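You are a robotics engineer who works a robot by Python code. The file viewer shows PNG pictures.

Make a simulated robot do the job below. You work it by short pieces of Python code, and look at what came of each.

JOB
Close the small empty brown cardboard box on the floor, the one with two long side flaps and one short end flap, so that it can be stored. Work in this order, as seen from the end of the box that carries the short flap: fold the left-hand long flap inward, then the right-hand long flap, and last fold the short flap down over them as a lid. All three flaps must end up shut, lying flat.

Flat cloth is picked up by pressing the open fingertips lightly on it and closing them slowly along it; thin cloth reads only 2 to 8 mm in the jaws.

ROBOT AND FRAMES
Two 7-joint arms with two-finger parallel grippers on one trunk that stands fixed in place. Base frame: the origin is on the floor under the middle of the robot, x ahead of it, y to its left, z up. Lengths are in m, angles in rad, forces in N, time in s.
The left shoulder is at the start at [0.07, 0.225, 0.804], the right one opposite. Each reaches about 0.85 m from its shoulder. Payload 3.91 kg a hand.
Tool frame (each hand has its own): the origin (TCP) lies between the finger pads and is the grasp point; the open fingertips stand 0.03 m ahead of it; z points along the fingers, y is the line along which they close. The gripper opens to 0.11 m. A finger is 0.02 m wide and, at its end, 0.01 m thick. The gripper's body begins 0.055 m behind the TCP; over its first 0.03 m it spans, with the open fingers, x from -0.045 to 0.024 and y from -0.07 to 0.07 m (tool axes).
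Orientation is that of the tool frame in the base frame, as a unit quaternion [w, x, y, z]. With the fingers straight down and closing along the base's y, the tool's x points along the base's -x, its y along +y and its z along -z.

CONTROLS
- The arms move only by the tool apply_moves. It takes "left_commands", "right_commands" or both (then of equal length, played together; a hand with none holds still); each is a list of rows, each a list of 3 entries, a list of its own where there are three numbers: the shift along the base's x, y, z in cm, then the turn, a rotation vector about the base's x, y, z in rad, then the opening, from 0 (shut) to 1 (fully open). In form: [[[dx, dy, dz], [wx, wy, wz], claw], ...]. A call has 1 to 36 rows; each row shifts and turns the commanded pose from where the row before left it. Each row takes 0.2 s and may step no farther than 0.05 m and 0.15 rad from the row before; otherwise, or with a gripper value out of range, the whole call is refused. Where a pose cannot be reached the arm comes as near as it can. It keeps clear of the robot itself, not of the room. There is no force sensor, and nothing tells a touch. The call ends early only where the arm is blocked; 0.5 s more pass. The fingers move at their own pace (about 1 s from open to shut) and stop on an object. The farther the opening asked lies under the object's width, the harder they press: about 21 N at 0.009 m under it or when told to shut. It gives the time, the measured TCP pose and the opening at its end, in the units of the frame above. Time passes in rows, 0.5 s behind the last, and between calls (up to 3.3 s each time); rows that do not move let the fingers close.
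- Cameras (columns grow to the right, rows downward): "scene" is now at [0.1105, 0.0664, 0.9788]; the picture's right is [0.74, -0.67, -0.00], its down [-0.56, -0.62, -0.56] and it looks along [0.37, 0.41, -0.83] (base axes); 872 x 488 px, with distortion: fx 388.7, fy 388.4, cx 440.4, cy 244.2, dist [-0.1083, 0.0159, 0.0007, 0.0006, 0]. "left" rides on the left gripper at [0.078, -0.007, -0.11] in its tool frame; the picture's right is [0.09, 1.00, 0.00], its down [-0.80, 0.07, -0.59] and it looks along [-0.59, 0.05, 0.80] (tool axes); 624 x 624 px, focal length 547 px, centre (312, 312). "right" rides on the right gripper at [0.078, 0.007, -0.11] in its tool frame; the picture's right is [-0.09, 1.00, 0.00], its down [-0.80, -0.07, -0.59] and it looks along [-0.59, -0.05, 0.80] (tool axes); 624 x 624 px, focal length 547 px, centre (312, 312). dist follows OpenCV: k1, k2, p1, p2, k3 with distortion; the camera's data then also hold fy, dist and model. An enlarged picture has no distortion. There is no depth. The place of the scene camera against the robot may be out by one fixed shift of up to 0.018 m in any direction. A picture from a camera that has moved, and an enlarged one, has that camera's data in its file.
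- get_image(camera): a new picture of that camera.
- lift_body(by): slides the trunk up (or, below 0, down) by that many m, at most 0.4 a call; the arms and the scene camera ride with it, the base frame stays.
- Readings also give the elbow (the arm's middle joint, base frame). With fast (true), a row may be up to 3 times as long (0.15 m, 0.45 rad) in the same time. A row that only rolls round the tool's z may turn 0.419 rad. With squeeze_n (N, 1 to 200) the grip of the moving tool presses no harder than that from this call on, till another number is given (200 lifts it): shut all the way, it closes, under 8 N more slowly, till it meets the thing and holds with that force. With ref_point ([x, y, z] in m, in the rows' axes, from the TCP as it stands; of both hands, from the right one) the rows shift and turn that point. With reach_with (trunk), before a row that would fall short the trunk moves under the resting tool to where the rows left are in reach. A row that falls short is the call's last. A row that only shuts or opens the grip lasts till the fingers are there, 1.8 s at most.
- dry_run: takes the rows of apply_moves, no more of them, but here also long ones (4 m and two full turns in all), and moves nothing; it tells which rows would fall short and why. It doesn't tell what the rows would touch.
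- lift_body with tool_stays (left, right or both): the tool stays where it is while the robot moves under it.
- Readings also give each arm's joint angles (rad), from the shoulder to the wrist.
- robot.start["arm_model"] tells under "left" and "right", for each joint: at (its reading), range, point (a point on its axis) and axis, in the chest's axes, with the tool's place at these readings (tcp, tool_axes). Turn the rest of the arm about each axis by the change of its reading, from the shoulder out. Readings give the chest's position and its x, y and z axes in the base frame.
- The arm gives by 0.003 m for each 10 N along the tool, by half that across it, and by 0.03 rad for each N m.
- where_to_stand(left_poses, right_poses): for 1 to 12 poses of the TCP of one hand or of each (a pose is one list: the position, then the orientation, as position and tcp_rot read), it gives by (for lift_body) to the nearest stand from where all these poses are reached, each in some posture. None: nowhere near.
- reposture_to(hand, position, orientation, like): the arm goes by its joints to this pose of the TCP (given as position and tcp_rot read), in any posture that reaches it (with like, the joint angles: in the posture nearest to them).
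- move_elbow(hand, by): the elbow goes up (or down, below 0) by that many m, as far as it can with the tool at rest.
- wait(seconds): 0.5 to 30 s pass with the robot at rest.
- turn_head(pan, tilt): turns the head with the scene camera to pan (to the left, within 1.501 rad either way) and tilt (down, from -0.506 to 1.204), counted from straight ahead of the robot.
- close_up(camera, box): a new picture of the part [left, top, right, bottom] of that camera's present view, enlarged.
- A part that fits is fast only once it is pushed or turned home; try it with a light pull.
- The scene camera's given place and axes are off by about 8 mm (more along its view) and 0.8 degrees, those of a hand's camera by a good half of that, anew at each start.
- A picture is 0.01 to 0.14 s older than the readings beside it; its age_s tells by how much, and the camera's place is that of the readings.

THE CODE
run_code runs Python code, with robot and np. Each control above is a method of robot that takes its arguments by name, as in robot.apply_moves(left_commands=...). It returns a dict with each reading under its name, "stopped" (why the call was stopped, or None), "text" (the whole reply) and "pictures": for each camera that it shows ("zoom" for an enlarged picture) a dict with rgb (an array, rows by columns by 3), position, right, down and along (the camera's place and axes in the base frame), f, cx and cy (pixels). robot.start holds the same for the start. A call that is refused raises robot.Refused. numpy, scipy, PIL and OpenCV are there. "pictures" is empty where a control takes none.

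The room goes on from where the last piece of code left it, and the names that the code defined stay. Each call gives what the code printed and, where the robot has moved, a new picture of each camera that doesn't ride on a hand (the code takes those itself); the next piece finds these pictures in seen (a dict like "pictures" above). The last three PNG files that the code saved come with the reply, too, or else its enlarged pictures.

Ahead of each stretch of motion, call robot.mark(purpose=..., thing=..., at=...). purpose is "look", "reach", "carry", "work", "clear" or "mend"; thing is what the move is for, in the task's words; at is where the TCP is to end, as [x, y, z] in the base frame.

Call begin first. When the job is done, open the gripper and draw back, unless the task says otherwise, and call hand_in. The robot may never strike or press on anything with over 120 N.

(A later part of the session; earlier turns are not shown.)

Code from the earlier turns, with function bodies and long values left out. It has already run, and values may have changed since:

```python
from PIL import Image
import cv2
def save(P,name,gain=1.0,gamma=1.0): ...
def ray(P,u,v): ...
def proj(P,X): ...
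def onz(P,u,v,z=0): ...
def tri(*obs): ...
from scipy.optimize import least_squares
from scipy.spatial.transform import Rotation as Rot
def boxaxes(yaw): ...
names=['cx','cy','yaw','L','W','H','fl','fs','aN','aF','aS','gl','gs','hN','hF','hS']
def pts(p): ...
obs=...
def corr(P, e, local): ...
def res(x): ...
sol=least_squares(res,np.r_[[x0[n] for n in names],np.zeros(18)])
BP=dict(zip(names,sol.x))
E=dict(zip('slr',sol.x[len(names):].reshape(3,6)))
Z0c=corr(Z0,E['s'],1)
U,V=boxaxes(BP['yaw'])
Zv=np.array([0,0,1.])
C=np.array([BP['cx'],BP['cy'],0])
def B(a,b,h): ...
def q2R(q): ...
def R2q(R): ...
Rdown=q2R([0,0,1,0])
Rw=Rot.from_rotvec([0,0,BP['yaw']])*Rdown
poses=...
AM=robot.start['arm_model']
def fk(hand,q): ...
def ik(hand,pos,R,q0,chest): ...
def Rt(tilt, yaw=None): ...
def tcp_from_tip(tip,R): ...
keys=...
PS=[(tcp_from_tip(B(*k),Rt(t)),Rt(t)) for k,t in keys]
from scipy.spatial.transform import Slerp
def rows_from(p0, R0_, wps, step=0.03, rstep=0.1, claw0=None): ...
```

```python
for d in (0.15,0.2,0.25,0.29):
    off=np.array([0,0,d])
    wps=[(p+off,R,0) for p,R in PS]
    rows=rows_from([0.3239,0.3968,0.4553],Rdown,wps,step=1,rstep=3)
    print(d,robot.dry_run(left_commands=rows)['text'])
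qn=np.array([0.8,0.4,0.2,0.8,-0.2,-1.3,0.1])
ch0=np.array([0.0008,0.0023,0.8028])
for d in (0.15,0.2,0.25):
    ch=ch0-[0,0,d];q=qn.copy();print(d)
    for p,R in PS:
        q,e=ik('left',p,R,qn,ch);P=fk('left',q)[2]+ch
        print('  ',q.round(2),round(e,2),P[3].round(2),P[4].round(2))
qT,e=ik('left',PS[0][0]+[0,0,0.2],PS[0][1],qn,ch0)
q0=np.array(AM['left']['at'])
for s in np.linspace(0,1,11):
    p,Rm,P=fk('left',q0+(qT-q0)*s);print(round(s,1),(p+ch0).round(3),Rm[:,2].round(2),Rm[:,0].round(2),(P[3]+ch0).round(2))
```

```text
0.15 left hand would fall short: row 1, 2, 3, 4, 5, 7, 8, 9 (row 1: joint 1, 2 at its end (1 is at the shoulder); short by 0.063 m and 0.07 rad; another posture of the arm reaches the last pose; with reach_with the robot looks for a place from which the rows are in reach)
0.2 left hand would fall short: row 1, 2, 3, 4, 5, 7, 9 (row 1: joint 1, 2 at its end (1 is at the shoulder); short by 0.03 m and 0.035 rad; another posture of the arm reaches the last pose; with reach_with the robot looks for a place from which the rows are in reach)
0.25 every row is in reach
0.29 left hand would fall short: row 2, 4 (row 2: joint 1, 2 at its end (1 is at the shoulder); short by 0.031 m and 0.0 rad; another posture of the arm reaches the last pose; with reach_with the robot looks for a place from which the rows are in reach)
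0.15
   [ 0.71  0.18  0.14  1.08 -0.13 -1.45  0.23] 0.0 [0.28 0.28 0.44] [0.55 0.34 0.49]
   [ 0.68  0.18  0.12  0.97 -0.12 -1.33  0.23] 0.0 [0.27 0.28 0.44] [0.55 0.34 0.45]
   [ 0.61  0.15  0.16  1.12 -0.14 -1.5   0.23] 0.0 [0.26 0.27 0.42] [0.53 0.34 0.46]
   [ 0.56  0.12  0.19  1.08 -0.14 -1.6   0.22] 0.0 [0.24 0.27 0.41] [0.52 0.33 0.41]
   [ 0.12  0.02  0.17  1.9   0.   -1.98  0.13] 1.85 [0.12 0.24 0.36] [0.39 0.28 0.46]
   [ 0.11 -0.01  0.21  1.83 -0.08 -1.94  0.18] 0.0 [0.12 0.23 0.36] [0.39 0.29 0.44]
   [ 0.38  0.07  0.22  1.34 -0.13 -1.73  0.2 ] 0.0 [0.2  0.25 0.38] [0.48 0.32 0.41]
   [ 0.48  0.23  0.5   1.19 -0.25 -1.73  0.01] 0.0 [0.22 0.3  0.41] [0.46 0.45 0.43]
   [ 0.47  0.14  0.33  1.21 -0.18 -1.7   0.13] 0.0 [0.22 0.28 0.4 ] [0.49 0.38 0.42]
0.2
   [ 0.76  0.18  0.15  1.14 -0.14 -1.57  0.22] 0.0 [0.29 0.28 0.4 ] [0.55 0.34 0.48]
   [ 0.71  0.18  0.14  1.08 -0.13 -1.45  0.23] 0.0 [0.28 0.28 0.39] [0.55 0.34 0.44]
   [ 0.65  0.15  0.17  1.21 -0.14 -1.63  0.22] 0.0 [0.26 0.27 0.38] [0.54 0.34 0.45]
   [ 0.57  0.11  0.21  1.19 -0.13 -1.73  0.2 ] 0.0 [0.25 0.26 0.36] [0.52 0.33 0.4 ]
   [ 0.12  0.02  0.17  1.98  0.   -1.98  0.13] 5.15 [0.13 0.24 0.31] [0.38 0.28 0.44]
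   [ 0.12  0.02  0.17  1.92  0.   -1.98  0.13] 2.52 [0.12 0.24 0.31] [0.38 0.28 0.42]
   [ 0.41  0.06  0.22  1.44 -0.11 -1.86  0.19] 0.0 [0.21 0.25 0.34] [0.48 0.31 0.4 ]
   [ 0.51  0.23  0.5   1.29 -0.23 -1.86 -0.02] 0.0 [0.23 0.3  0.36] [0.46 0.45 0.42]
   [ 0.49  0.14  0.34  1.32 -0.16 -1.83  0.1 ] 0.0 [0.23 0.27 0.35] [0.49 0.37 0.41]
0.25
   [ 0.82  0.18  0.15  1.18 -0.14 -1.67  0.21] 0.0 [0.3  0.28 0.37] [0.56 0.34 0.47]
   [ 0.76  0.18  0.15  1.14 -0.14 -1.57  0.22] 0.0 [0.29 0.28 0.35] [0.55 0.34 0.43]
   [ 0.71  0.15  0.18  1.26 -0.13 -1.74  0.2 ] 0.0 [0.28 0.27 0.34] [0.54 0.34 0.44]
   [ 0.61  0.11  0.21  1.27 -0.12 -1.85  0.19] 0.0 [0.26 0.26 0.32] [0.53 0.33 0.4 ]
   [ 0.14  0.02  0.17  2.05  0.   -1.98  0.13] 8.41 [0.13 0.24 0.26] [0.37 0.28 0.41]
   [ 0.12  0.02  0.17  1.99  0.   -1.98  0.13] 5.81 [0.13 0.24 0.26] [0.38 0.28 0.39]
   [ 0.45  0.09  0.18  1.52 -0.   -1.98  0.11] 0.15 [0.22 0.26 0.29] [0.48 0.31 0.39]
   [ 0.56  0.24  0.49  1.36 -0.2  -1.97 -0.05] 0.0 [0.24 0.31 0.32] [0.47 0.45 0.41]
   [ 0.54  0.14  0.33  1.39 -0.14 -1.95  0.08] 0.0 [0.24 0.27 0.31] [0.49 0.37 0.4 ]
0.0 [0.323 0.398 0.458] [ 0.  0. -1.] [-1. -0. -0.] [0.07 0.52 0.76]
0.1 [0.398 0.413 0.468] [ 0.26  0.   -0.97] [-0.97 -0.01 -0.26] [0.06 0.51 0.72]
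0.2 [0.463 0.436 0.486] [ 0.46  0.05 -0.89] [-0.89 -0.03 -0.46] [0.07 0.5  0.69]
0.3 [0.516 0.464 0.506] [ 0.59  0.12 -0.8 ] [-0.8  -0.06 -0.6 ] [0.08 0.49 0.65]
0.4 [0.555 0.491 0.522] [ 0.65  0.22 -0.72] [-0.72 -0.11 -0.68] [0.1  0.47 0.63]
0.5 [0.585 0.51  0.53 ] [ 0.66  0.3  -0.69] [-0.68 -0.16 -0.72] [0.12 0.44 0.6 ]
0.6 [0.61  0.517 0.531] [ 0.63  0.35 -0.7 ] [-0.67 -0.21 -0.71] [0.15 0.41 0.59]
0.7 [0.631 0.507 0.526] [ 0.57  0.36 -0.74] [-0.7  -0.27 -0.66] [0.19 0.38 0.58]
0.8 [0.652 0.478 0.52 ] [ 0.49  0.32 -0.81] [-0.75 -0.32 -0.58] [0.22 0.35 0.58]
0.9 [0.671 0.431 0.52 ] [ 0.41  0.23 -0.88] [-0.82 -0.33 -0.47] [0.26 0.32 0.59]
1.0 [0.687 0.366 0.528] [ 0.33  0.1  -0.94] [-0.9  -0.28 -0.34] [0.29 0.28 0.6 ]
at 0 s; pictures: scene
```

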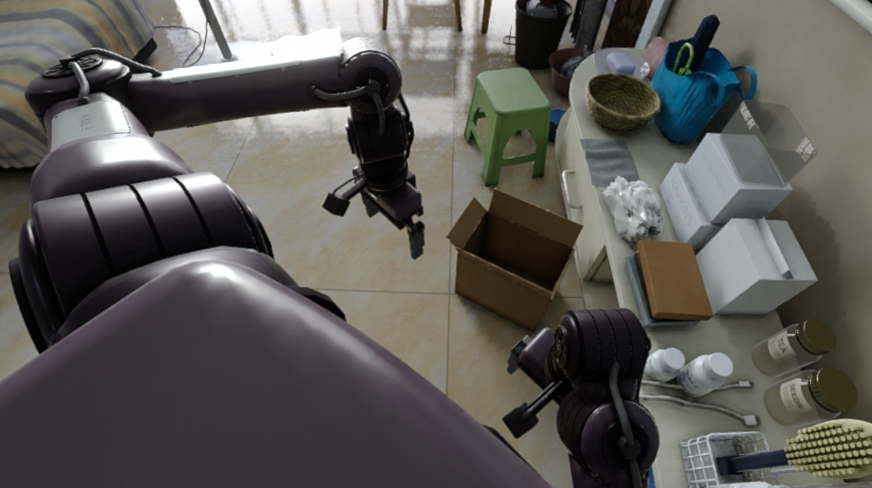

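```python
Ra=Rt(0.25);pa=tcp_from_tip(B(0.04,-0.09,0.455),Ra)
qn=np.array([0.3,0.35,0.1,1.5,-0.3,-1.6,0.3])
qT,e=ik('left',pa,Ra,qn,ch0);print(pa,qT,e)
for s in np.linspace(0,1,11):
    p,Rm,P=fk('left',q0+(qT-q0)*s);print(round(s,1),(p+ch0).round(3),Rm[:,2].round(2),Rm[:,0].round(2),(P[3]+ch0).round(2))
```

```text
[0.482  0.312  0.4841] [ 0.1139 -0.0125  0.2493  1.9777 -0.1945 -1.8427  0.2352] 3.355523908764045e-05
0.0 [0.323 0.398 0.458] [ 0.  0. -1.] [-1. -0. -0.] [0.07 0.52 0.76]
0.1 [0.375 0.387 0.456] [ 0.23 -0.01 -0.97] [-0.97  0.06 -0.23] [0.06 0.51 0.72]
0.2 [0.423 0.383 0.465] [ 0.42  0.01 -0.91] [-0.91  0.08 -0.42] [0.05 0.5  0.68]
0.3 [0.461 0.385 0.478] [ 0.56  0.07 -0.83] [-0.83  0.07 -0.55] [0.05 0.48 0.64]
0.4 [0.489 0.392 0.493] [ 0.64  0.15 -0.76] [-0.77  0.05 -0.64] [0.05 0.45 0.61]
0.5 [0.506 0.4   0.503] [ 0.66  0.25 -0.71] [-0.74  0.01 -0.67] [0.05 0.42 0.58]
0.6 [0.512 0.404 0.508] [ 0.62  0.32 -0.72] [-0.74 -0.06 -0.67] [0.06 0.39 0.55]
0.7 [0.51  0.401 0.505] [ 0.55  0.35 -0.76] [-0.77 -0.14 -0.62] [0.08 0.35 0.53]
0.8 [0.503 0.385 0.497] [ 0.45  0.33 -0.83] [-0.82 -0.22 -0.53] [0.09 0.31 0.52]
0.9 [0.493 0.356 0.489] [ 0.35  0.23 -0.91] [-0.87 -0.28 -0.4 ] [0.11 0.27 0.51]
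1.0 [0.482 0.312 0.484] [ 0.24  0.07 -0.97] [-0.92 -0.29 -0.25] [0.12 0.23 0.51]
at 0 s; pictures: none, as the robot has not moved
```

```python
like=[0.1,0.15,0.1,1.97,-0.35,-1.8,0.4]
qT,e=ik('left',pa,Ra,np.array(like),ch0);print(qT,e)
robot.mark(purpose='reach',thing='left-hand long flap',at=[float(x) for x in pa])
r=robot.reposture_to(hand='left',position=[float(x) for x in pa],orientation=[float(x) for x in R2q(Ra)],like=[float(x) for x in qT])
print(r['text'])
L1=robot.get_image(camera='left')['pictures']['left'];save(L1,'l1.png',1.3,0.75)
```

```text
[ 0.1244 -0.0397  0.2822  1.9749 -0.2835 -1.8461  0.2847] 1.9937163734884625e-05
Traceback (most recent call last):
  File "code11", line 5, in <module>
    r=robot.reposture_to(hand='left',position=[float(x) for x in pa],orientation=[float(x) for x in R2q(Ra)],like=[float(x) for x in qT])
Refused: it found no way there; nothing moved
at 0 s; pictures: scene
```

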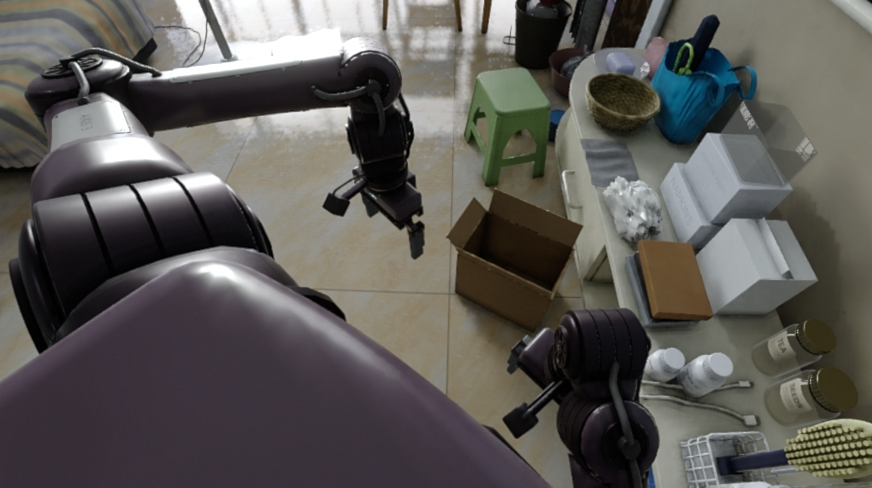

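```python
def ik2(pos,R,q0_,chest,j2):
    rg=np.array(AM['left']['range'])
    def f(q):
        p,Rm,_=fk('left',q)
        return np.r_[(p+chest-pos)*100,Rot.from_matrix(Rm@R.as_matrix().T).as_rotvec()*30,(q[1]-j2)*3]
    s=least_squares(f,np.clip(q0_,rg[:,0]+.031,rg[:,1]-.031),bounds=(rg[:,0]+.03,rg[:,1]-.03))
    return s.x,np.linalg.norm(s.fun)
for tip,t in (((0.04,-0.09,0.455),.25),((0.04,-0.05,0.45),.3),((0.04,0.0,0.45),.35)):
    R_=Rt(t);p_=tcp_from_tip(B(*tip),R_);q=np.array(like)
    for j2 in (0.1,0.25,0.4,0.6,0.8):
        q,e=ik2(p_,R_,q,ch0,j2);print(tip,q.round(2),round(e,2),(fk('left',q)[2][3]+ch0).round(2))
```

```text
(0.04, -0.09, 0.455) [ 0.09  0.1   0.12  1.98  0.16 -1.84  0.04] 0.0 [0.12 0.26 0.51]
(0.04, -0.09, 0.455) [ 0.11  0.25 -0.05  1.96  0.61 -1.87 -0.21] 0.0 [0.12 0.3  0.52]
(0.04, -0.09, 0.455) [ 0.17  0.4  -0.22  1.91  1.   -1.93 -0.42] 0.0 [0.14 0.34 0.53]
(0.04, -0.09, 0.455) [ 0.21  0.48 -0.31  1.89  1.18 -1.98 -0.5 ] 0.38 [0.15 0.36 0.54]
(0.04, -0.09, 0.455) [ 0.22  0.48 -0.32  1.89  1.19 -1.98 -0.51] 0.97 [0.15 0.36 0.55]
(0.04, -0.05, 0.45) [ 0.17  0.1   0.13  1.86  0.15 -1.75  0.03] 0.0 [0.14 0.26 0.51]
(0.04, -0.05, 0.45) [ 0.21  0.25 -0.09  1.81  0.79 -1.79 -0.38] 0.0 [0.15 0.3  0.52]
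(0.04, -0.05, 0.45) [ 0.31  0.4  -0.3   1.74  1.28 -1.89 -0.67] 0.0 [0.17 0.34 0.54]
(0.04, -0.05, 0.45) [ 0.36  0.47 -0.39  1.7   1.44 -1.96 -0.74] 0.4 [0.18 0.36 0.56]
(0.04, -0.05, 0.45) [ 0.36  0.48 -0.4   1.7   1.44 -1.96 -0.74] 0.99 [0.18 0.36 0.56]
(0.04, 0.0, 0.45) [ 0.29  0.1   0.16  1.7   0.07 -1.66  0.07] 0.0 [0.17 0.26 0.52]
(0.04, 0.0, 0.45) [ 0.44  0.25 -0.19  1.53  1.34 -1.74 -0.88] 0.0 [0.21 0.3  0.55]
(0.04, 0.0, 0.45) [ 0.46  0.28 -0.23  1.51  1.44 -1.77 -0.94] 0.38 [0.22 0.3  0.55]
(0.04, 0.0, 0.45) [ 0.46  0.29 -0.24  1.51  1.44 -1.78 -0.93] 0.96 [0.22 0.31 0.55]
(0.04, 0.0, 0.45) [ 0.46  0.3  -0.26  1.51  1.44 -1.79 -0.93] 1.55 [0.22 0.31 0.55]
at 0 s; pictures: none, as the robot has not moved
```

```python
def Rs(tilt,tilt2=0.0):  # camera on +U side; tilt: fingers lean toward +V; tilt2: fingers lean toward -U
    return Rot.from_rotvec([0,0,BP['yaw']])*Rot.from_rotvec([-tilt2,0,0])*Rot.from_rotvec([0,-tilt,0])*Rot.from_rotvec([0,0,-np.pi/2])*Rdown
print(Rs(.15).as_matrix(),U,Rs(0,.2).apply([0,0,1]))
qn=np.array([0.4,0.2,0.2,1.4,0,-1.6,-1.4])
for d in (0.12,0.15):
  for k,_ in keys:
    R_=Rs(.15);q,e=ik('left',tcp_from_tip(B(*k),R_),R_,qn,ch0-[0,0,d]);print(d,k,q.round(2),round(e,2))
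Ra=Rs(0.15);pa=tcp_from_tip(B(0.11,0.02,0.46),Ra)
qT,e=ik2(pa,Ra,qn,ch0,0.25);print(pa,qT,e)
for s in np.linspace(0,1,11):
    p,Rm,P=fk('left',q0+(qT-q0)*s);print(round(s,1),(p+ch0).round(3),Rm[:,2].round(2),Rm[:,0].round(2),(P[3]+ch0).round(2))
```

```text
[[-0.3006  0.943   0.1425]
 [ 0.9538  0.2972  0.0449]
 [-0.      0.1494 -0.9888]] [-0.3006  0.9538  0.    ] [ 0.0597 -0.1895 -0.9801]
0.12 (0.03, 0.125, 0.3) [ 0.9   0.18  0.12  0.71 -0.03 -1.48 -1.45] 0.0
0.12 (0.03, 0.125, 0.25) [ 0.93  0.19  0.11  0.52 -0.02 -1.32 -1.46] 0.0
0.12 (0.03, 0.085, 0.255) [ 0.7   0.15  0.15  0.92 -0.04 -1.49 -1.44] 0.0
0.12 (0.03, 0.03, 0.2) [ 0.47  0.11  0.17  1.12 -0.04 -1.45 -1.43] 0.0
0.12 (0.03, -0.125, 0.29) [ 0.01  0.02  0.15  1.96  0.01 -1.83 -1.42] 0.0
0.12 (0.03, -0.125, 0.25) [-0.03  0.02  0.15  1.89 -0.   -1.71 -1.41] 0.0
0.12 (0.03, -0.03, 0.2) [ 0.25  0.06  0.18  1.42 -0.03 -1.53 -1.42] 0.0
0.12 (0.18, 0, 0.22) [ 0.36  0.18  0.52  1.29 -0.17 -1.54 -1.65] 0.0
0.12 (0.09, 0, 0.205) [ 0.34  0.11  0.32  1.3  -0.09 -1.51 -1.51] 0.0
0.15 (0.03, 0.125, 0.3) [ 0.91  0.18  0.13  0.78 -0.04 -1.55 -1.45] 0.0
0.15 (0.03, 0.125, 0.25) [ 0.91  0.18  0.12  0.64 -0.03 -1.42 -1.45] 0.0
0.15 (0.03, 0.085, 0.255) [ 0.7   0.15  0.16  1.   -0.04 -1.56 -1.44] 0.0
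0.15 (0.03, 0.03, 0.2) [ 0.47  0.11  0.17  1.2  -0.04 -1.53 -1.43] 0.0
0.15 (0.03, -0.125, 0.29) [ 0.05  0.03  0.15  2.01  0.01 -1.91 -1.42] 0.0
0.15 (0.03, -0.125, 0.25) [-0.    0.02  0.15  1.95  0.   -1.8  -1.42] 0.0
0.15 (0.03, -0.03, 0.2) [ 0.26  0.06  0.18  1.49 -0.03 -1.61 -1.43] 0.0
0.15 (0.18, 0, 0.22) [ 0.37  0.17  0.52  1.36 -0.15 -1.62 -1.67] 0.0
0.15 (0.09, 0, 0.205) [ 0.35  0.11  0.32  1.38 -0.08 -1.59 -1.52] 0.0
[0.5687 0.4127 0.4897] [ 0.4983  0.25    0.1417  1.423   0.5362 -1.846  -2.0097] 2.5647411011625145e-10
0.0 [0.323 0.398 0.458] [ 0.  0. -1.] [-1. -0. -0.] [0.07 0.52 0.76]
0.1 [0.406 0.405 0.468] [ 0.3   0.01 -0.95] [-0.93  0.22 -0.29] [0.06 0.52 0.72]
0.2 [0.476 0.427 0.493] [ 0.54  0.08 -0.84] [-0.79  0.4  -0.47] [0.06 0.5  0.69]
0.3 [0.527 0.46  0.524] [ 0.67  0.21 -0.71] [-0.69  0.54 -0.49] [0.07 0.49 0.66]
0.4 [0.557 0.498 0.549] [ 0.71  0.36 -0.61] [-0.67  0.62 -0.41] [0.08 0.47 0.63]
0.5 [0.569 0.531 0.561] [ 0.65  0.49 -0.58] [-0.72  0.64 -0.27] [0.1  0.45 0.6 ]
0.6 [0.568 0.552 0.557] [ 0.55  0.57 -0.61] [-0.77  0.63 -0.11] [0.12 0.42 0.58]
0.7 [0.564 0.553 0.541] [ 0.42  0.57 -0.71] [-0.77  0.63  0.05] [0.14 0.4  0.57]
0.8 [0.56  0.529 0.519] [ 0.3   0.47 -0.83] [-0.69  0.7   0.15] [0.17 0.37 0.56]
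0.9 [0.562 0.481 0.499] [ 0.21  0.29 -0.93] [-0.53  0.83  0.14] [0.2  0.34 0.56]
1.0 [0.569 0.413 0.49 ] [ 0.14  0.04 -0.99] [-0.3   0.95  0.  ] [0.23 0.3  0.56]
at 0 s; pictures: none, as the robot has not moved
```

```python
qT,e=ik2(pa,Ra,qn,ch0,0.17);print(qT,e)
print(np.array([fk('left',q0+(qT-q0)*s)[0]+ch0 for s in np.linspace(0,1,6)]))
robot.mark(purpose='reach',thing='left-hand long flap',at=[float(x) for x in pa])
r=robot.reposture_to(hand='left',position=[float(x) for x in pa],orientation=[float(x) for x in R2q(Ra)],like=[float(x) for x in qT])
print(r['text'])
L1=robot.get_image(camera='left')['pictures']['left'];save(L1,'l1.png',1.3,0.75)
```

```text
[ 0.491   0.17    0.3204  1.458   0.0109 -1.8283 -1.6374] 1.9320975850029083e-14
[[0.3231 0.3976 0.4585]
 [0.4613 0.4287 0.492 ]
 [0.5385 0.4901 0.5394]
 [0.5593 0.5358 0.548 ]
 [0.5606 0.516  0.5158]
 [0.5687 0.4127 0.4897]]
clock: 5.4
left_position: [0.5685, 0.4126, 0.4896]
left_tcp_rot: [0.045, 0.589, 0.805, 0.061]
left_gripper_width: 0.1098
left_joint angles: [0.492, 0.155, 0.356, 1.473, -0.086, -1.833, -1.571]
left_elbow: [0.2266, 0.279, 0.5518]
right_position: [0.3032, 0.0439, 0.4431]
right_tcp_rot: [0.0, 0.0, 1.0, 0.0]
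right_gripper_width: 0.1099
right_joint angles: [0.007, 0.014, -0.871, 2.002, 0.03, -1.995, 0.843]
right_elbow: [0.0836, -0.2134, 0.5056]
trunk travel left (down, up): [-0.299, 0.641]
chest position: [0.0019, 0.002, 0.8041]
chest axes: [[1.0, 0.0, -0.0032], [0.0, 1.0, -0.0014], [0.0032, 0.0014, 1.0]]
head pan, tilt: [0.834, 0.979]
at 5 s; pictures: scene, l1.png
```

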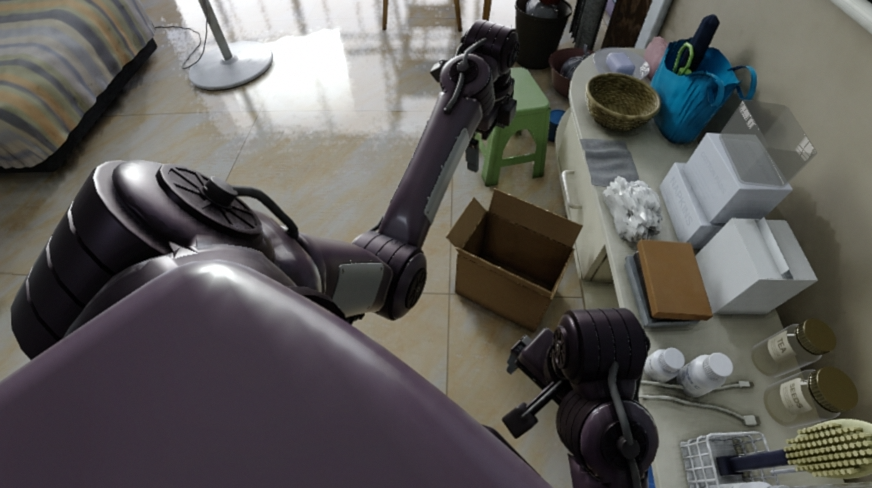

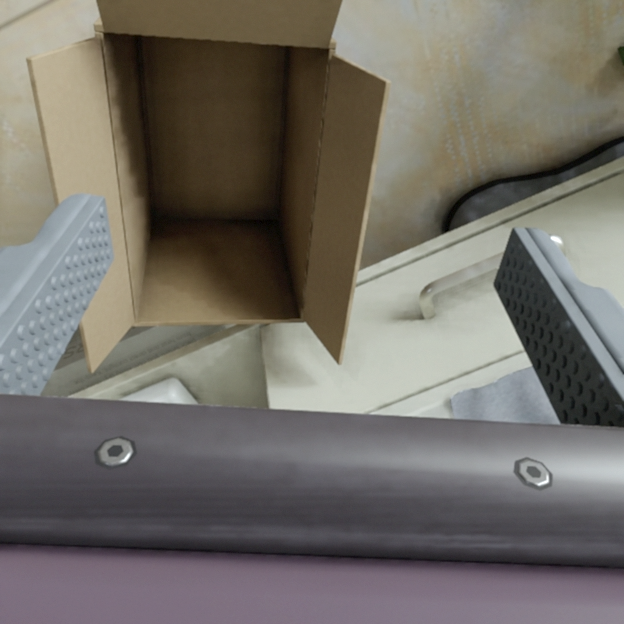

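```python
ZA=robot.close_up(camera='left',box=[10,0,410,400])['pictures']['zoom'];save(ZA,'za.png',1.3,0.75)
def overlay(P,e,name,p=None,gain=1.3,gamma=.75):
    d=pts(p or BP);Q=corr(P,e,1)
    im=(np.clip((P['rgb']/255.*gain),0,1)**gamma*255).astype(np.uint8).copy()
    for a,b in [('A1','B1'),('B1','C1'),('C1','D1'),('D1','A1'),('NhA','NtA'),('NtA','NtB'),('NtB','NhB'),('FhA','FtA'),('FtA','FtB'),('FtB','FhB'),('ShN','StN'),('StN','StF'),('StF','ShF')]:
        x=proj(Q,[d[a],d[b]]);cv2.line(im,tuple(int(round(t*8)) for t in x[0]),tuple(int(round(t*8)) for t in x[1]),(0,255,255),1,cv2.LINE_AA,3)
    Image.fromarray(im).save(name)
overlay(ZA,E['l'],'zao.png')
L1c=corr(L1,E['l'],1)
# cabinet top edge: plane from the hand camera against rays of the scene camera
o,d1=ray(L1c,368,413);_,d2=ray(L1c,524,351);n=np.cross(d1,d2)
for P,uv in ((Z0c,(597,0)),(Z0c,(690,375)),(Z0c,(640,170))):
    oo,dd=ray(P,*uv);X=oo+dd*((o-oo)@n)/(dd@n);print(X,X[0]-X[1])
print('cloth corner',tri((L1c,452,394),(Z0c,615,66)))
print('handle',tri((L1c,428,315),(Z0c,588,122)),tri((L1c,426,293),(Z0c,558,118)))
```

```text
[0.8458 0.3319 0.3134] 0.5139105730975423
[0.572  0.0505 0.3101] 0.5215126468438314
[0.7052 0.1857 0.3107] 0.5195862096006219
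cloth corner (array([0.7743, 0.2652, 0.3277]), [np.float64(0.0014663749230460663), np.float64(0.0014663749230460867)])
handle (array([0.7876, 0.2699, 0.2322]), [np.float64(0.000448474482827805), np.float64(0.0004484744828275504)]) (array([0.7702, 0.2924, 0.2342]), [np.float64(0.0020197061182317655), np.float64(0.002019706118231586)])
at 5 s; pictures: za.png, zao.png
```

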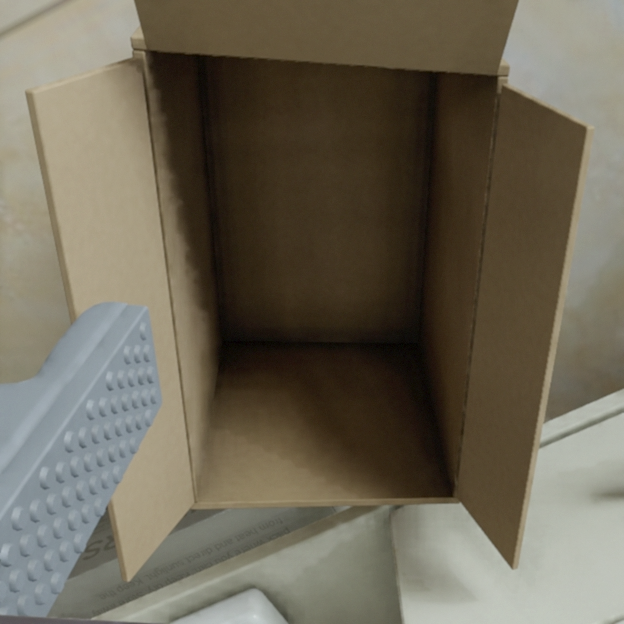

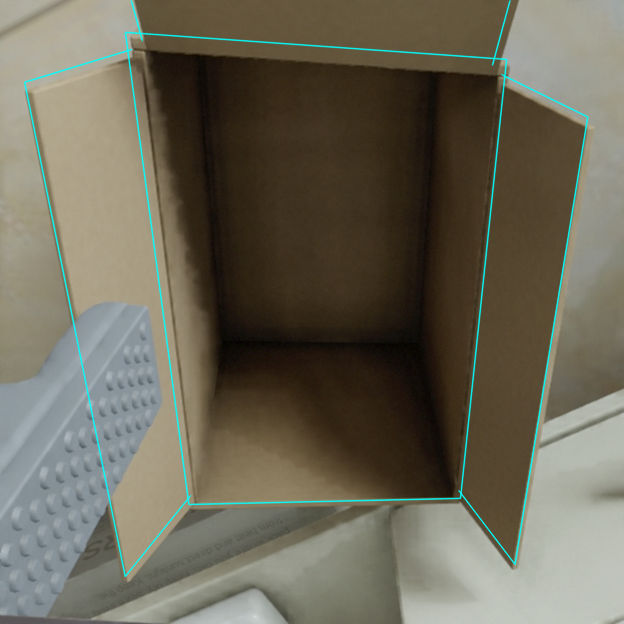

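```python
obs+=[('l',ZA,'NtA',30,92),('l',ZA,'NtB',126,580),('l',ZA,'FtA',591,127),('l',ZA,'FtB',516,569),('l',ZA,'A1',131,37),('l',ZA,'D1',509,67),('l',ZA,'B1',191,508),('l',ZA,'C1',462,502),('l',ZA,'FhA',505,85),('l',ZA,'NhA',138,58)]
def refit():
    global sol,BP,E,U,V,C
    sol=least_squares(res,sol.x)
    BP=dict(zip(names,sol.x));E=dict(zip('slr',sol.x[len(names):].reshape(3,6)))
    sd=np.sqrt(np.diag(np.linalg.inv(sol.jac.T@sol.jac)))
    print([(n,round(float(BP[n]),4),round(float(s),4)) for n,s in zip(names,sd)]);print(E,sol.cost)
    U,V=boxaxes(BP['yaw']);C=np.array([BP['cx'],BP['cy'],0])
refit()
robot.mark(purpose='reach',thing='left-hand long flap',at=[0.5685,0.4126,0.35])
r=robot.lift_body(by=-0.14);print(r['text'])
L2=robot.get_image(camera='left')['pictures']['left'];save(L2,'l2.png',1.3,0.75)
overlay(L2,E['l'],'l2o.png')
```

```text
[('cx', 0.5867, 0.0009), ('cy', 0.3003, 0.0009), ('yaw', 0.3017, 0.0044), ('L', 0.2395, 0.0015), ('W', 0.1558, 0.0012), ('H', 0.1993, 0.0014), ('fl', 0.07, 0.0011), ('fs', 0.0474, 0.0012), ('aN', 0.3655, 0.008), ('aF', 0.3017, 0.0182), ('aS', 0.8806, 0.0305), ('gl', 0.0064, 0.0004), ('gs', 0.0071, 0.0008), ('hN', 0.0, 0.0009), ('hF', 0.0004, 0.0012), ('hS', 0.0063, 0.0014)]
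{'s': array([ 0.0106,  0.0068, -0.0003,  0.0032,  0.0025,  0.006 ]), 'l': array([ 0.0005, -0.0016,  0.0005, -0.0004,  0.0025,  0.001 ]), 'r': array([-0.0025,  0.0007, -0.0007,  0.0008, -0.0044, -0.0005])} 11.190629864187537
clock: 7.7
left_position: [0.5685, 0.4121, 0.3512]
left_tcp_rot: [0.045, 0.589, 0.805, 0.061]
left_gripper_width: 0.1098
left_joint angles: [0.49, 0.164, 0.337, 1.473, -0.028, -1.833, -1.611]
left_elbow: [0.2238, 0.2806, 0.4139]
right_position: [0.3026, 0.0424, 0.3032]
right_tcp_rot: [0.0, 0.0, 1.0, 0.0]
right_gripper_width: 0.1099
right_joint angles: [0.009, 0.014, -0.871, 2.002, 0.033, -1.997, 0.84]
right_elbow: [0.0873, -0.2139, 0.3666]
trunk travel left (down, up): [-0.159, 0.781]
chest position: [0.0007, 0.0014, 0.6645]
chest axes: [[1.0, 0.0, -0.0031], [0.0, 1.0, -0.0014], [0.0031, 0.0014, 1.0]]
head pan, tilt: [0.834, 0.979]
at 8 s; pictures: scene, l2.png, l2o.png
```

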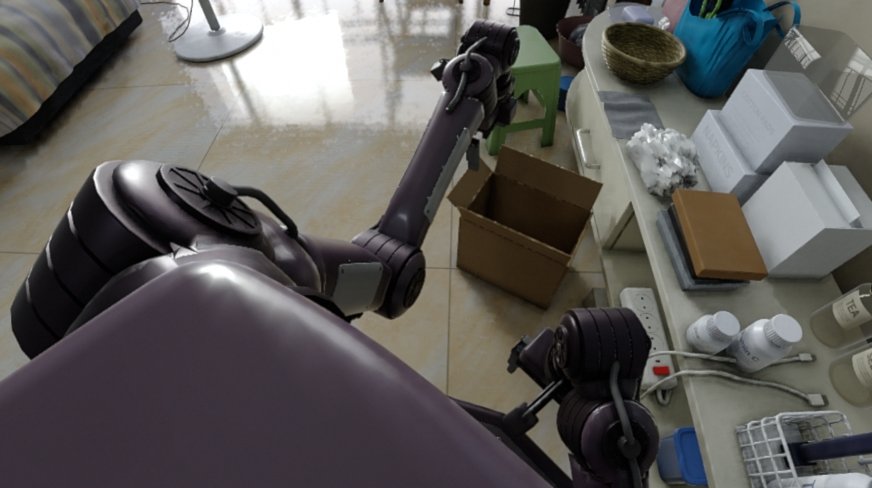

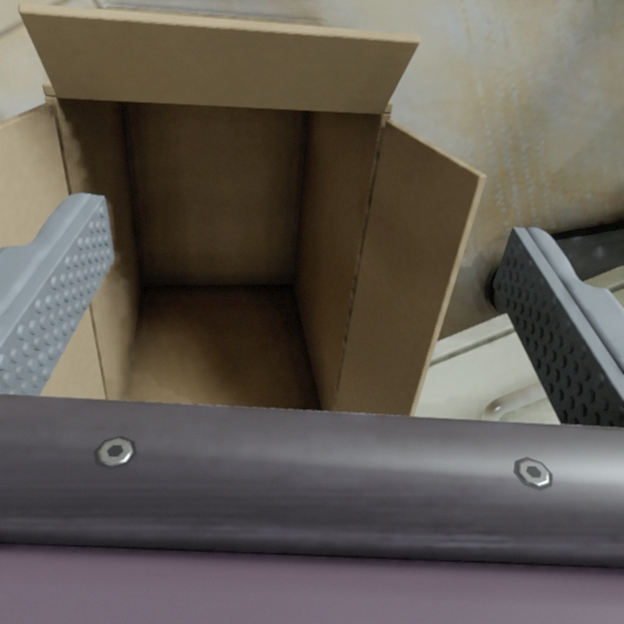

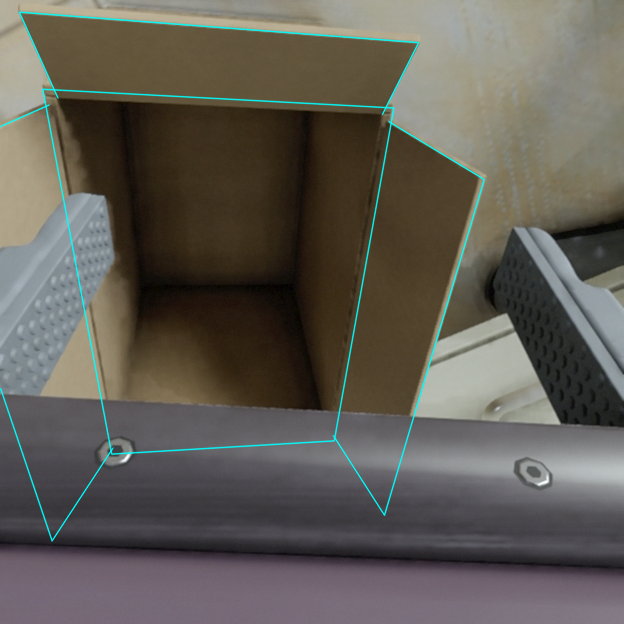

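```python
obs+=[('l',L2,'StN',21,9),('l',L2,'StF',419,39),('l',L2,'FtA',484,177),('l',L2,'A1',43,86),('l',L2,'D1',391,106)]
refit()
st={'p':np.array(r['left_position']),'R':q2R(r['left_tcp_rot'])}
def go(wps,dry=False,**kw):
    global r
    rows=rows_from(st['p'],st['R'],wps)
    d=robot.dry_run(left_commands=rows)['text']
    print(len(rows),'rows;',d)
    if dry or 'every row' not in d: return None
    r=robot.apply_moves(left_commands=rows,**kw)
    st['p'],st['R']=np.array(wps[-1][0]),wps[-1][1]
    print('stopped',r['stopped'],'pos',r['left_position'],'cmd',st['p'],'rot err',(q2R(r['left_tcp_rot'])*st['R'].inv()).as_rotvec(),'w',r['left_gripper_width'],r['left_joint angles'])
    return r
def W(u,v,z,R,claw=0,step=0.03): return (tcp_from_tip(B(u,v,z),R),R,claw,step)
def arcF(a,rad,R,u=0.025,step=0.012):
    hv,hz=BP['W']/2-.0015,BP['H']
    e=B(u,hv+rad*np.sin(a)+.0015*np.cos(a),hz+rad*np.cos(a)-.0015*np.sin(a))
    return (tcp_from_tip(e+R.apply([0,0.01,0]),R),R,0,step)
Rk=Rs(0.15)
w1=[W(0.045,0.105,0.305,Rk,0,0.022),W(0.028,0.127,0.29,Rk,0,0.017),W(0.025,0.13,0.262,Rk,0,0.015),W(0.025,0.125,0.251,Rk,0,0.015)]
w2=[arcF(0.3,0.053,Rk),arcF(0.1,0.053,Rk),arcF(-0.1,0.053,Rk)]
robot.mark(purpose='reach',thing='left-hand long flap',at=[float(x) for x in w1[-1][0]])
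go(w1)
def look(n,box=[430,120,630,320]):
    global LL,SS
    LL=robot.get_image(camera='left')['pictures']['left'];SS=robot.close_up(camera='scene',box=box)['pictures']['zoom']
    save(LL,f'l{n}.png',1.3,.75);overlay(LL,E['l'],f'l{n}o.png');overlay(SS,E['s'],f's{n}o.png')
    return LL,SS
L3,S3=look(3)
```

```text
[('cx', 0.587, 0.0008), ('cy', 0.3005, 0.0009), ('yaw', 0.3016, 0.0043), ('L', 0.2399, 0.0014), ('W', 0.156, 0.0011), ('H', 0.1992, 0.0014), ('fl', 0.0703, 0.001), ('fs', 0.0476, 0.0011), ('aN', 0.3662, 0.0076), ('aF', 0.3002, 0.0156), ('aS', 0.8853, 0.0272), ('gl', 0.0064, 0.0003), ('gs', 0.0072, 0.0005), ('hN', 0.0002, 0.0009), ('hF', 0.0005, 0.0012), ('hS', 0.0064, 0.0014)]
{'s': array([ 0.0103,  0.0065, -0.0014,  0.0033,  0.0027,  0.006 ]), 'l': array([ 0.0006, -0.0005, -0.0003,  0.0015,  0.0032,  0.0018]), 'r': array([-0.0025,  0.0009, -0.0009,  0.0007, -0.0045, -0.0006])} 12.544492699100777
10 rows; every row is in reach
stopped None pos [0.6944, 0.36, 0.2814] cmd [0.6947 0.3602 0.2807] rot err [-0.0037 -0.0008 -0.0044] w 0.0001 [0.894, 0.171, 0.119, 0.653, -0.012, -1.407, -1.463]
at 10 s; pictures: scene, l3.png, l3o.png, s3o.png
```

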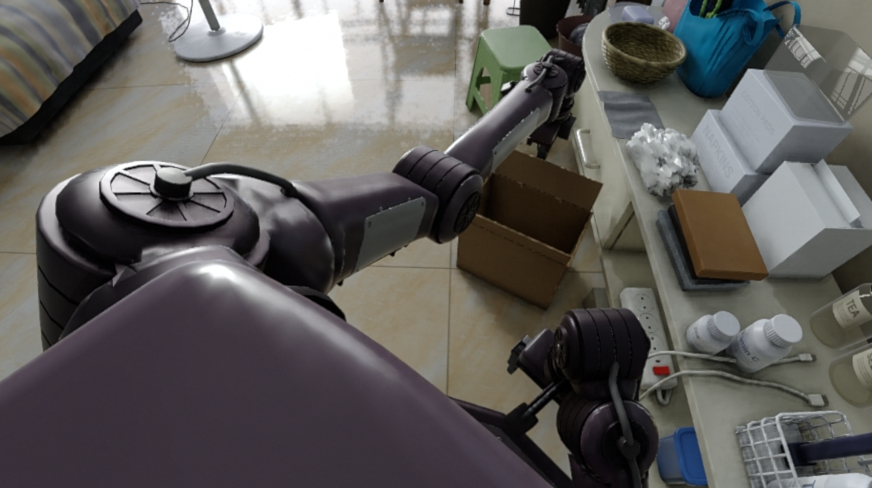

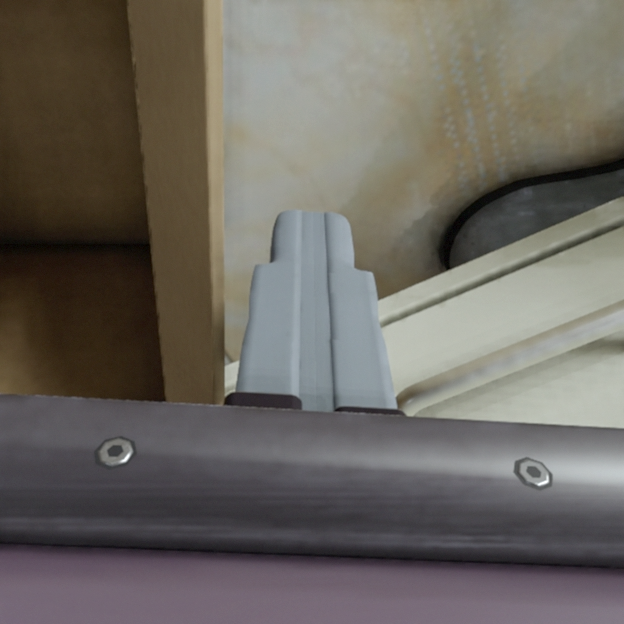

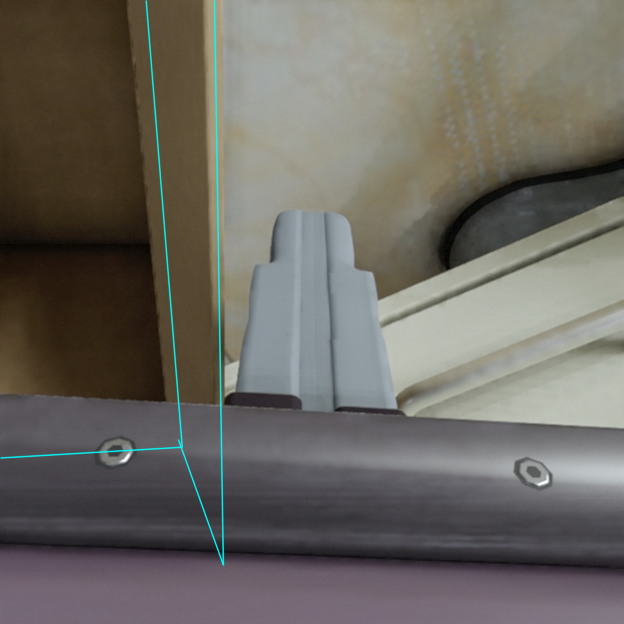

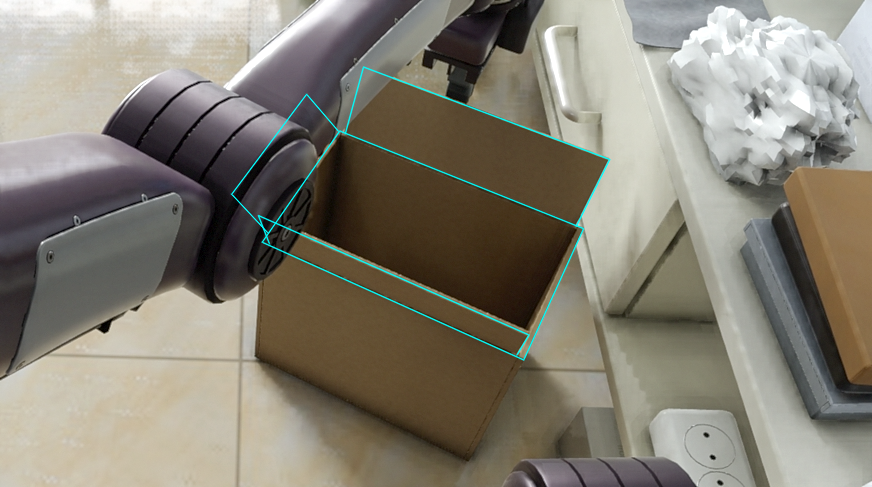

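```python
robot.mark(purpose='work',thing='left-hand long flap',at=[float(x) for x in w2[-1][0]])
go(w2)
L4,S4=look(4)
```

```text
4 rows; every row is in reach
stopped None pos [0.6534, 0.3481, 0.2808] cmd [0.6542 0.3476 0.2833] rot err [-0.0037 -0.0008 -0.0044] w 0.0001 [0.682, 0.14, 0.148, 1.002, -0.023, -1.545, -1.449]
at 11 s; pictures: scene, l4.png, l4o.png, s4o.png
```

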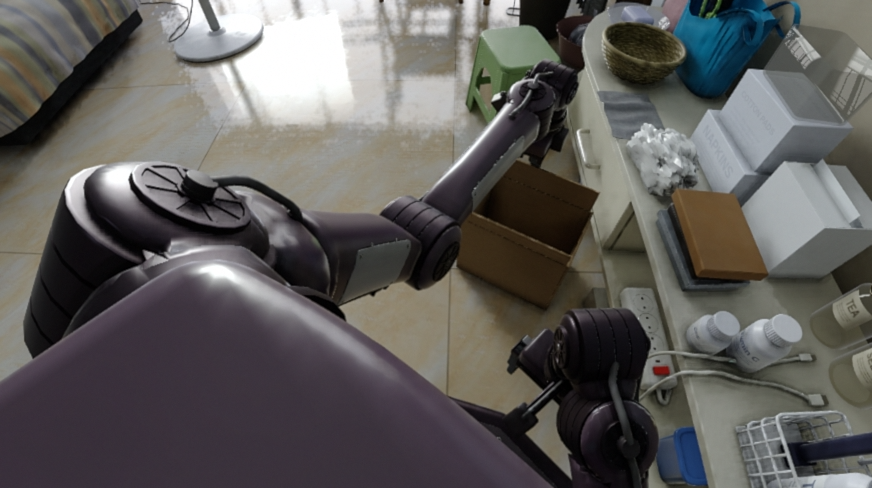

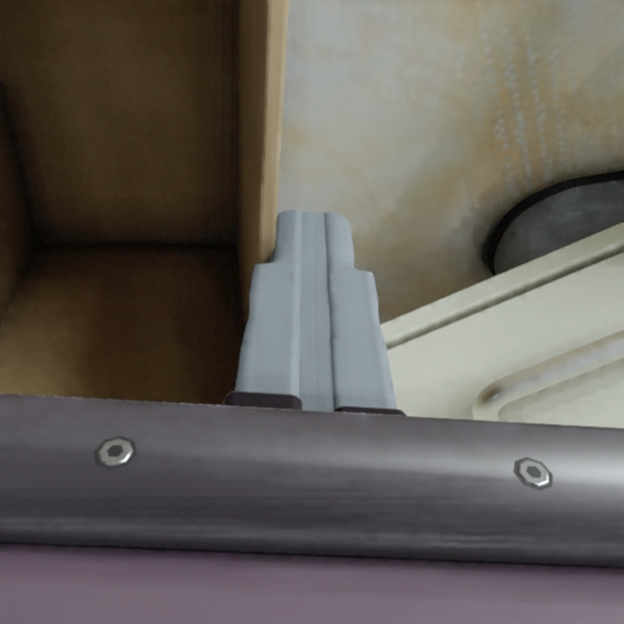

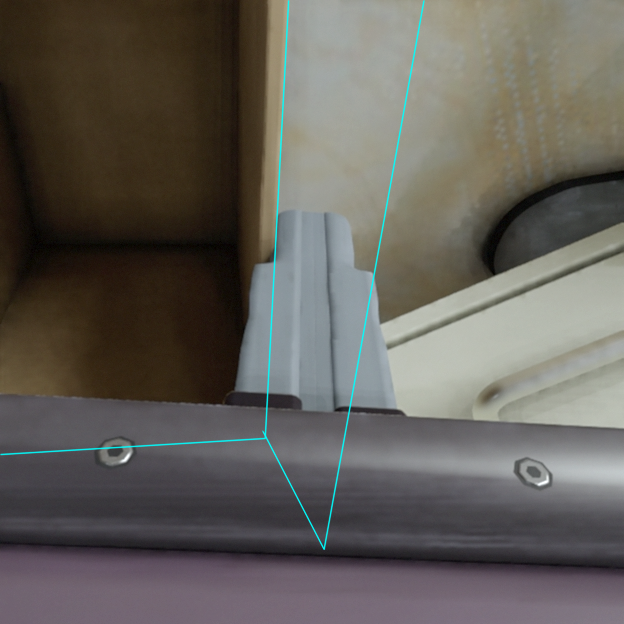

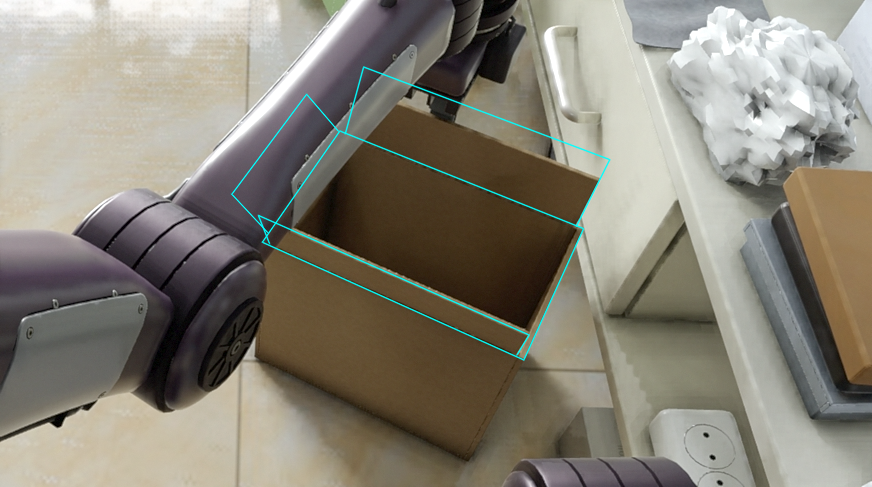

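```python
w3=[arcF(a,0.053,Rk) for a in np.linspace(-0.1,-1.54,9)[1:]]
robot.mark(purpose='work',thing='left-hand long flap',at=[float(x) for x in w3[-1][0]])
go(w3)
L5,S5=look(5)
def angle(P,e,name,uv,key):
    Q=corr(P,e,1);best=[]
    for a in np.arange(-2.4,1.5,0.005):
        p=dict(BP);p[key]=a;best.append((np.linalg.norm(proj(Q,pts(p)[name])[0]-uv),a))
    d,a=min(best);return round(float(np.degrees(a)),1),round(float(d),1)
p=dict(BP);p['aF']=-np.pi/2
overlay(L5,E['l'],'l5o.png',p);overlay(S5,E['s'],'s5o.png',p)
```

```text
8 rows; every row is in reach
stopped None pos [0.6066, 0.3334, 0.2344] cmd [0.6073 0.333  0.2335] rot err [-0.0037 -0.0008 -0.0044] w 0.0001 [0.478, 0.103, 0.161, 1.182, -0.03, -1.517, -1.429]
at 13 s; pictures: scene, l5.png, l5o.png, s5o.png
```

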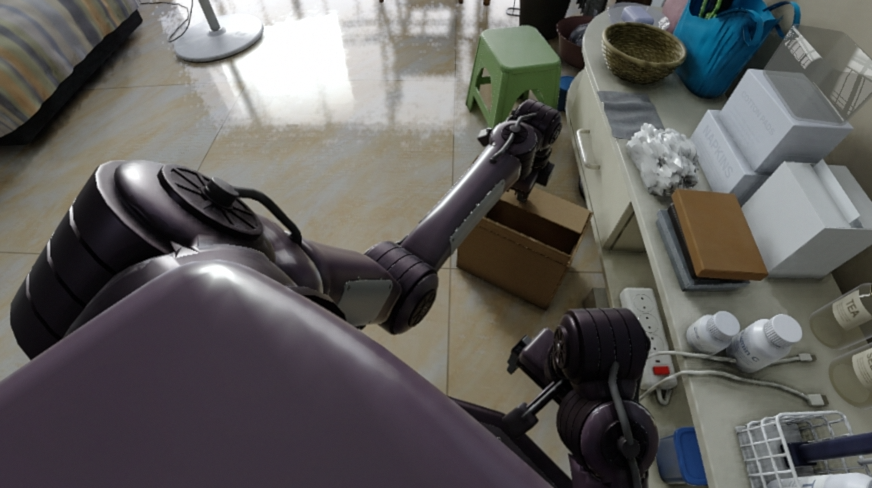

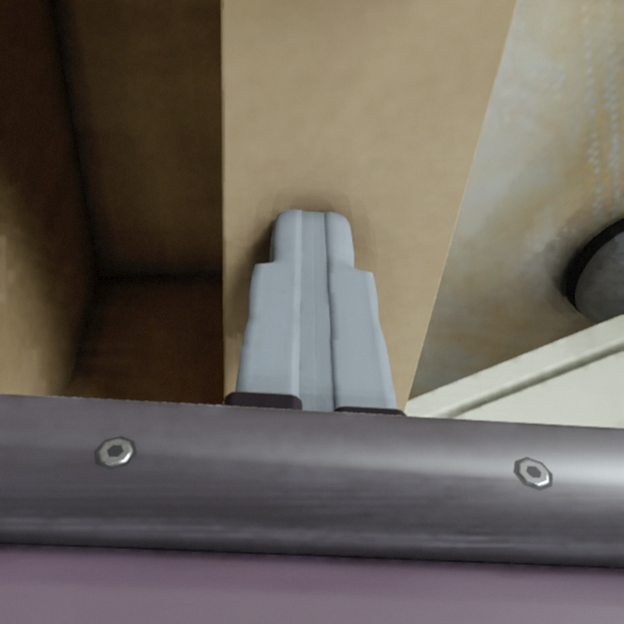

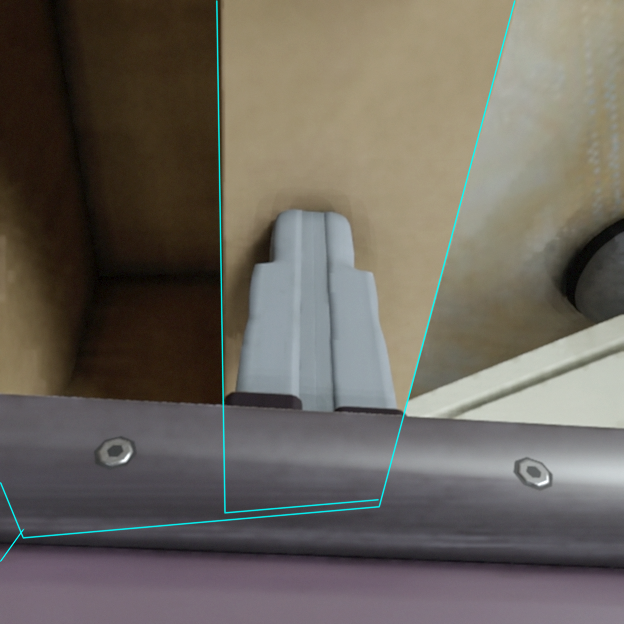

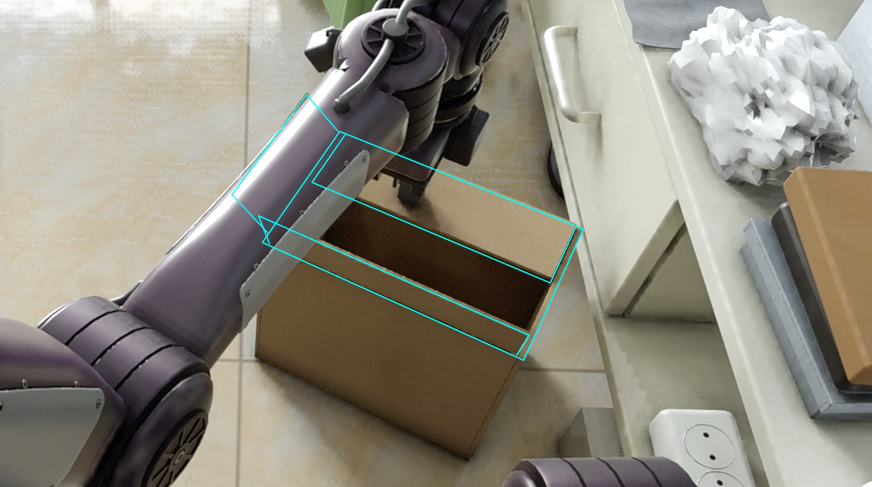

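```python
def endzoom(name,box=[545,195,615,275]):
    Z=robot.close_up(camera='scene',box=box)['pictures']['zoom'];save(Z,name+'.png',1.3,.75);return Z
Ze=endzoom('e5')
p=dict(BP);p['aF']=-np.pi/2;overlay(Ze,E['s'],'e5o.png',p)
for a in (-80,-85,-90,-95):
    p['aF']=np.radians(a);print(a,proj(corr(Ze,E['s'],1),pts(p)['FtB']))
```

```text
-80 [[444.8792 222.6874]]
-85 [[438.5915 235.0051]]
-90 [[432.8536 246.1371]]
-95 [[427.7045 256.0101]]
at 13 s; pictures: e5.png, e5o.png
```

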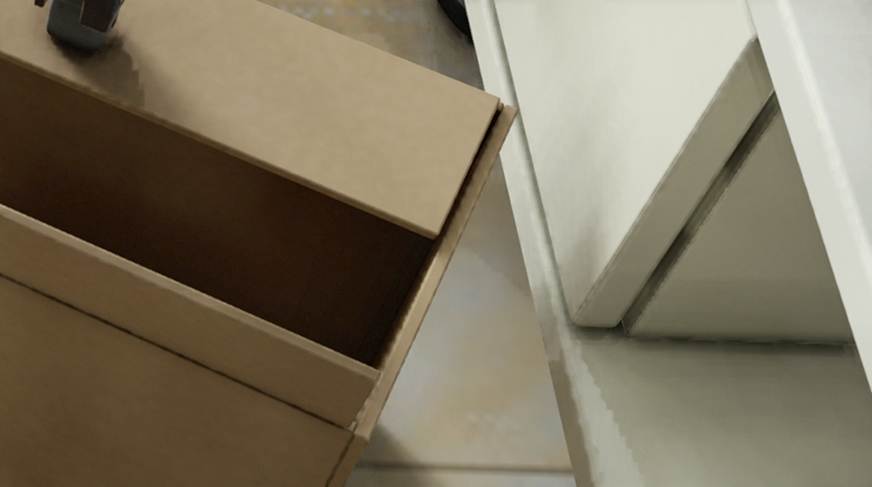

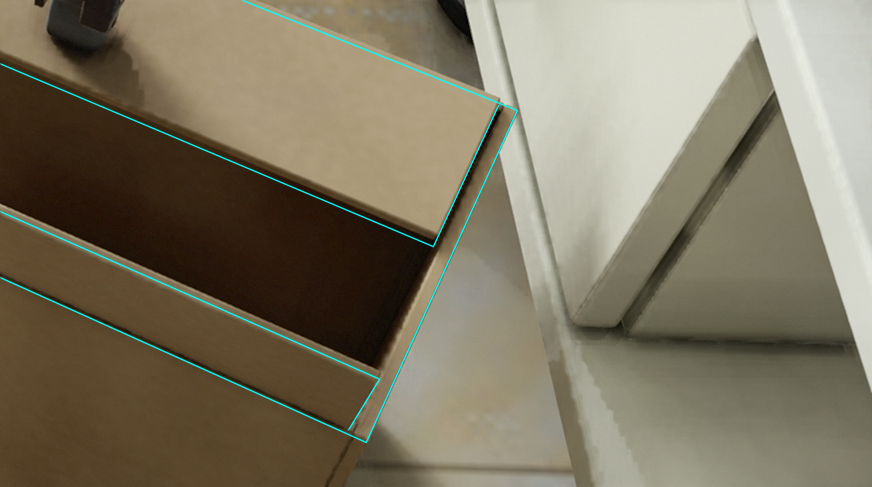

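```python
wp=(st['p']+[0,0,-0.0035],Rk,0,0.01)
robot.mark(purpose='work',thing='left-hand long flap',at=[float(x) for x in wp[0]])
go([wp])
Ze=endzoom('e6')
w4=[W(0.025,0.028,0.225,Rk,0,0.015),W(0.025,0.005,0.265,Rk,0,0.025)]
robot.mark(purpose='reach',thing='right-hand long flap',at=[float(x) for x in w4[-1][0]])
go(w4)
Ze=endzoom('e7')
L7=robot.get_image(camera='left')['pictures']['left'];overlay(L7,E['l'],'l7o.png',dict(BP,aF=-np.pi/2))
```

```text
1 rows; every row is in reach
stopped None pos [0.6066, 0.3334, 0.2339] cmd [0.6073 0.333  0.23  ] rot err [-0.0009 -0.0004 -0.0042] w 0.0001 [0.48, 0.103, 0.161, 1.176, -0.031, -1.515, -1.428]
4 rows; every row is in reach
stopped None pos [0.5793, 0.3248, 0.2923] cmd [0.5801 0.3245 0.2947] rot err [-0.0037 -0.0008 -0.0044] w 0.0001 [0.405, 0.082, 0.173, 1.45, -0.045, -1.712, -1.417]
at 15 s; pictures: scene, e6.png, e7.png, l7o.png
```

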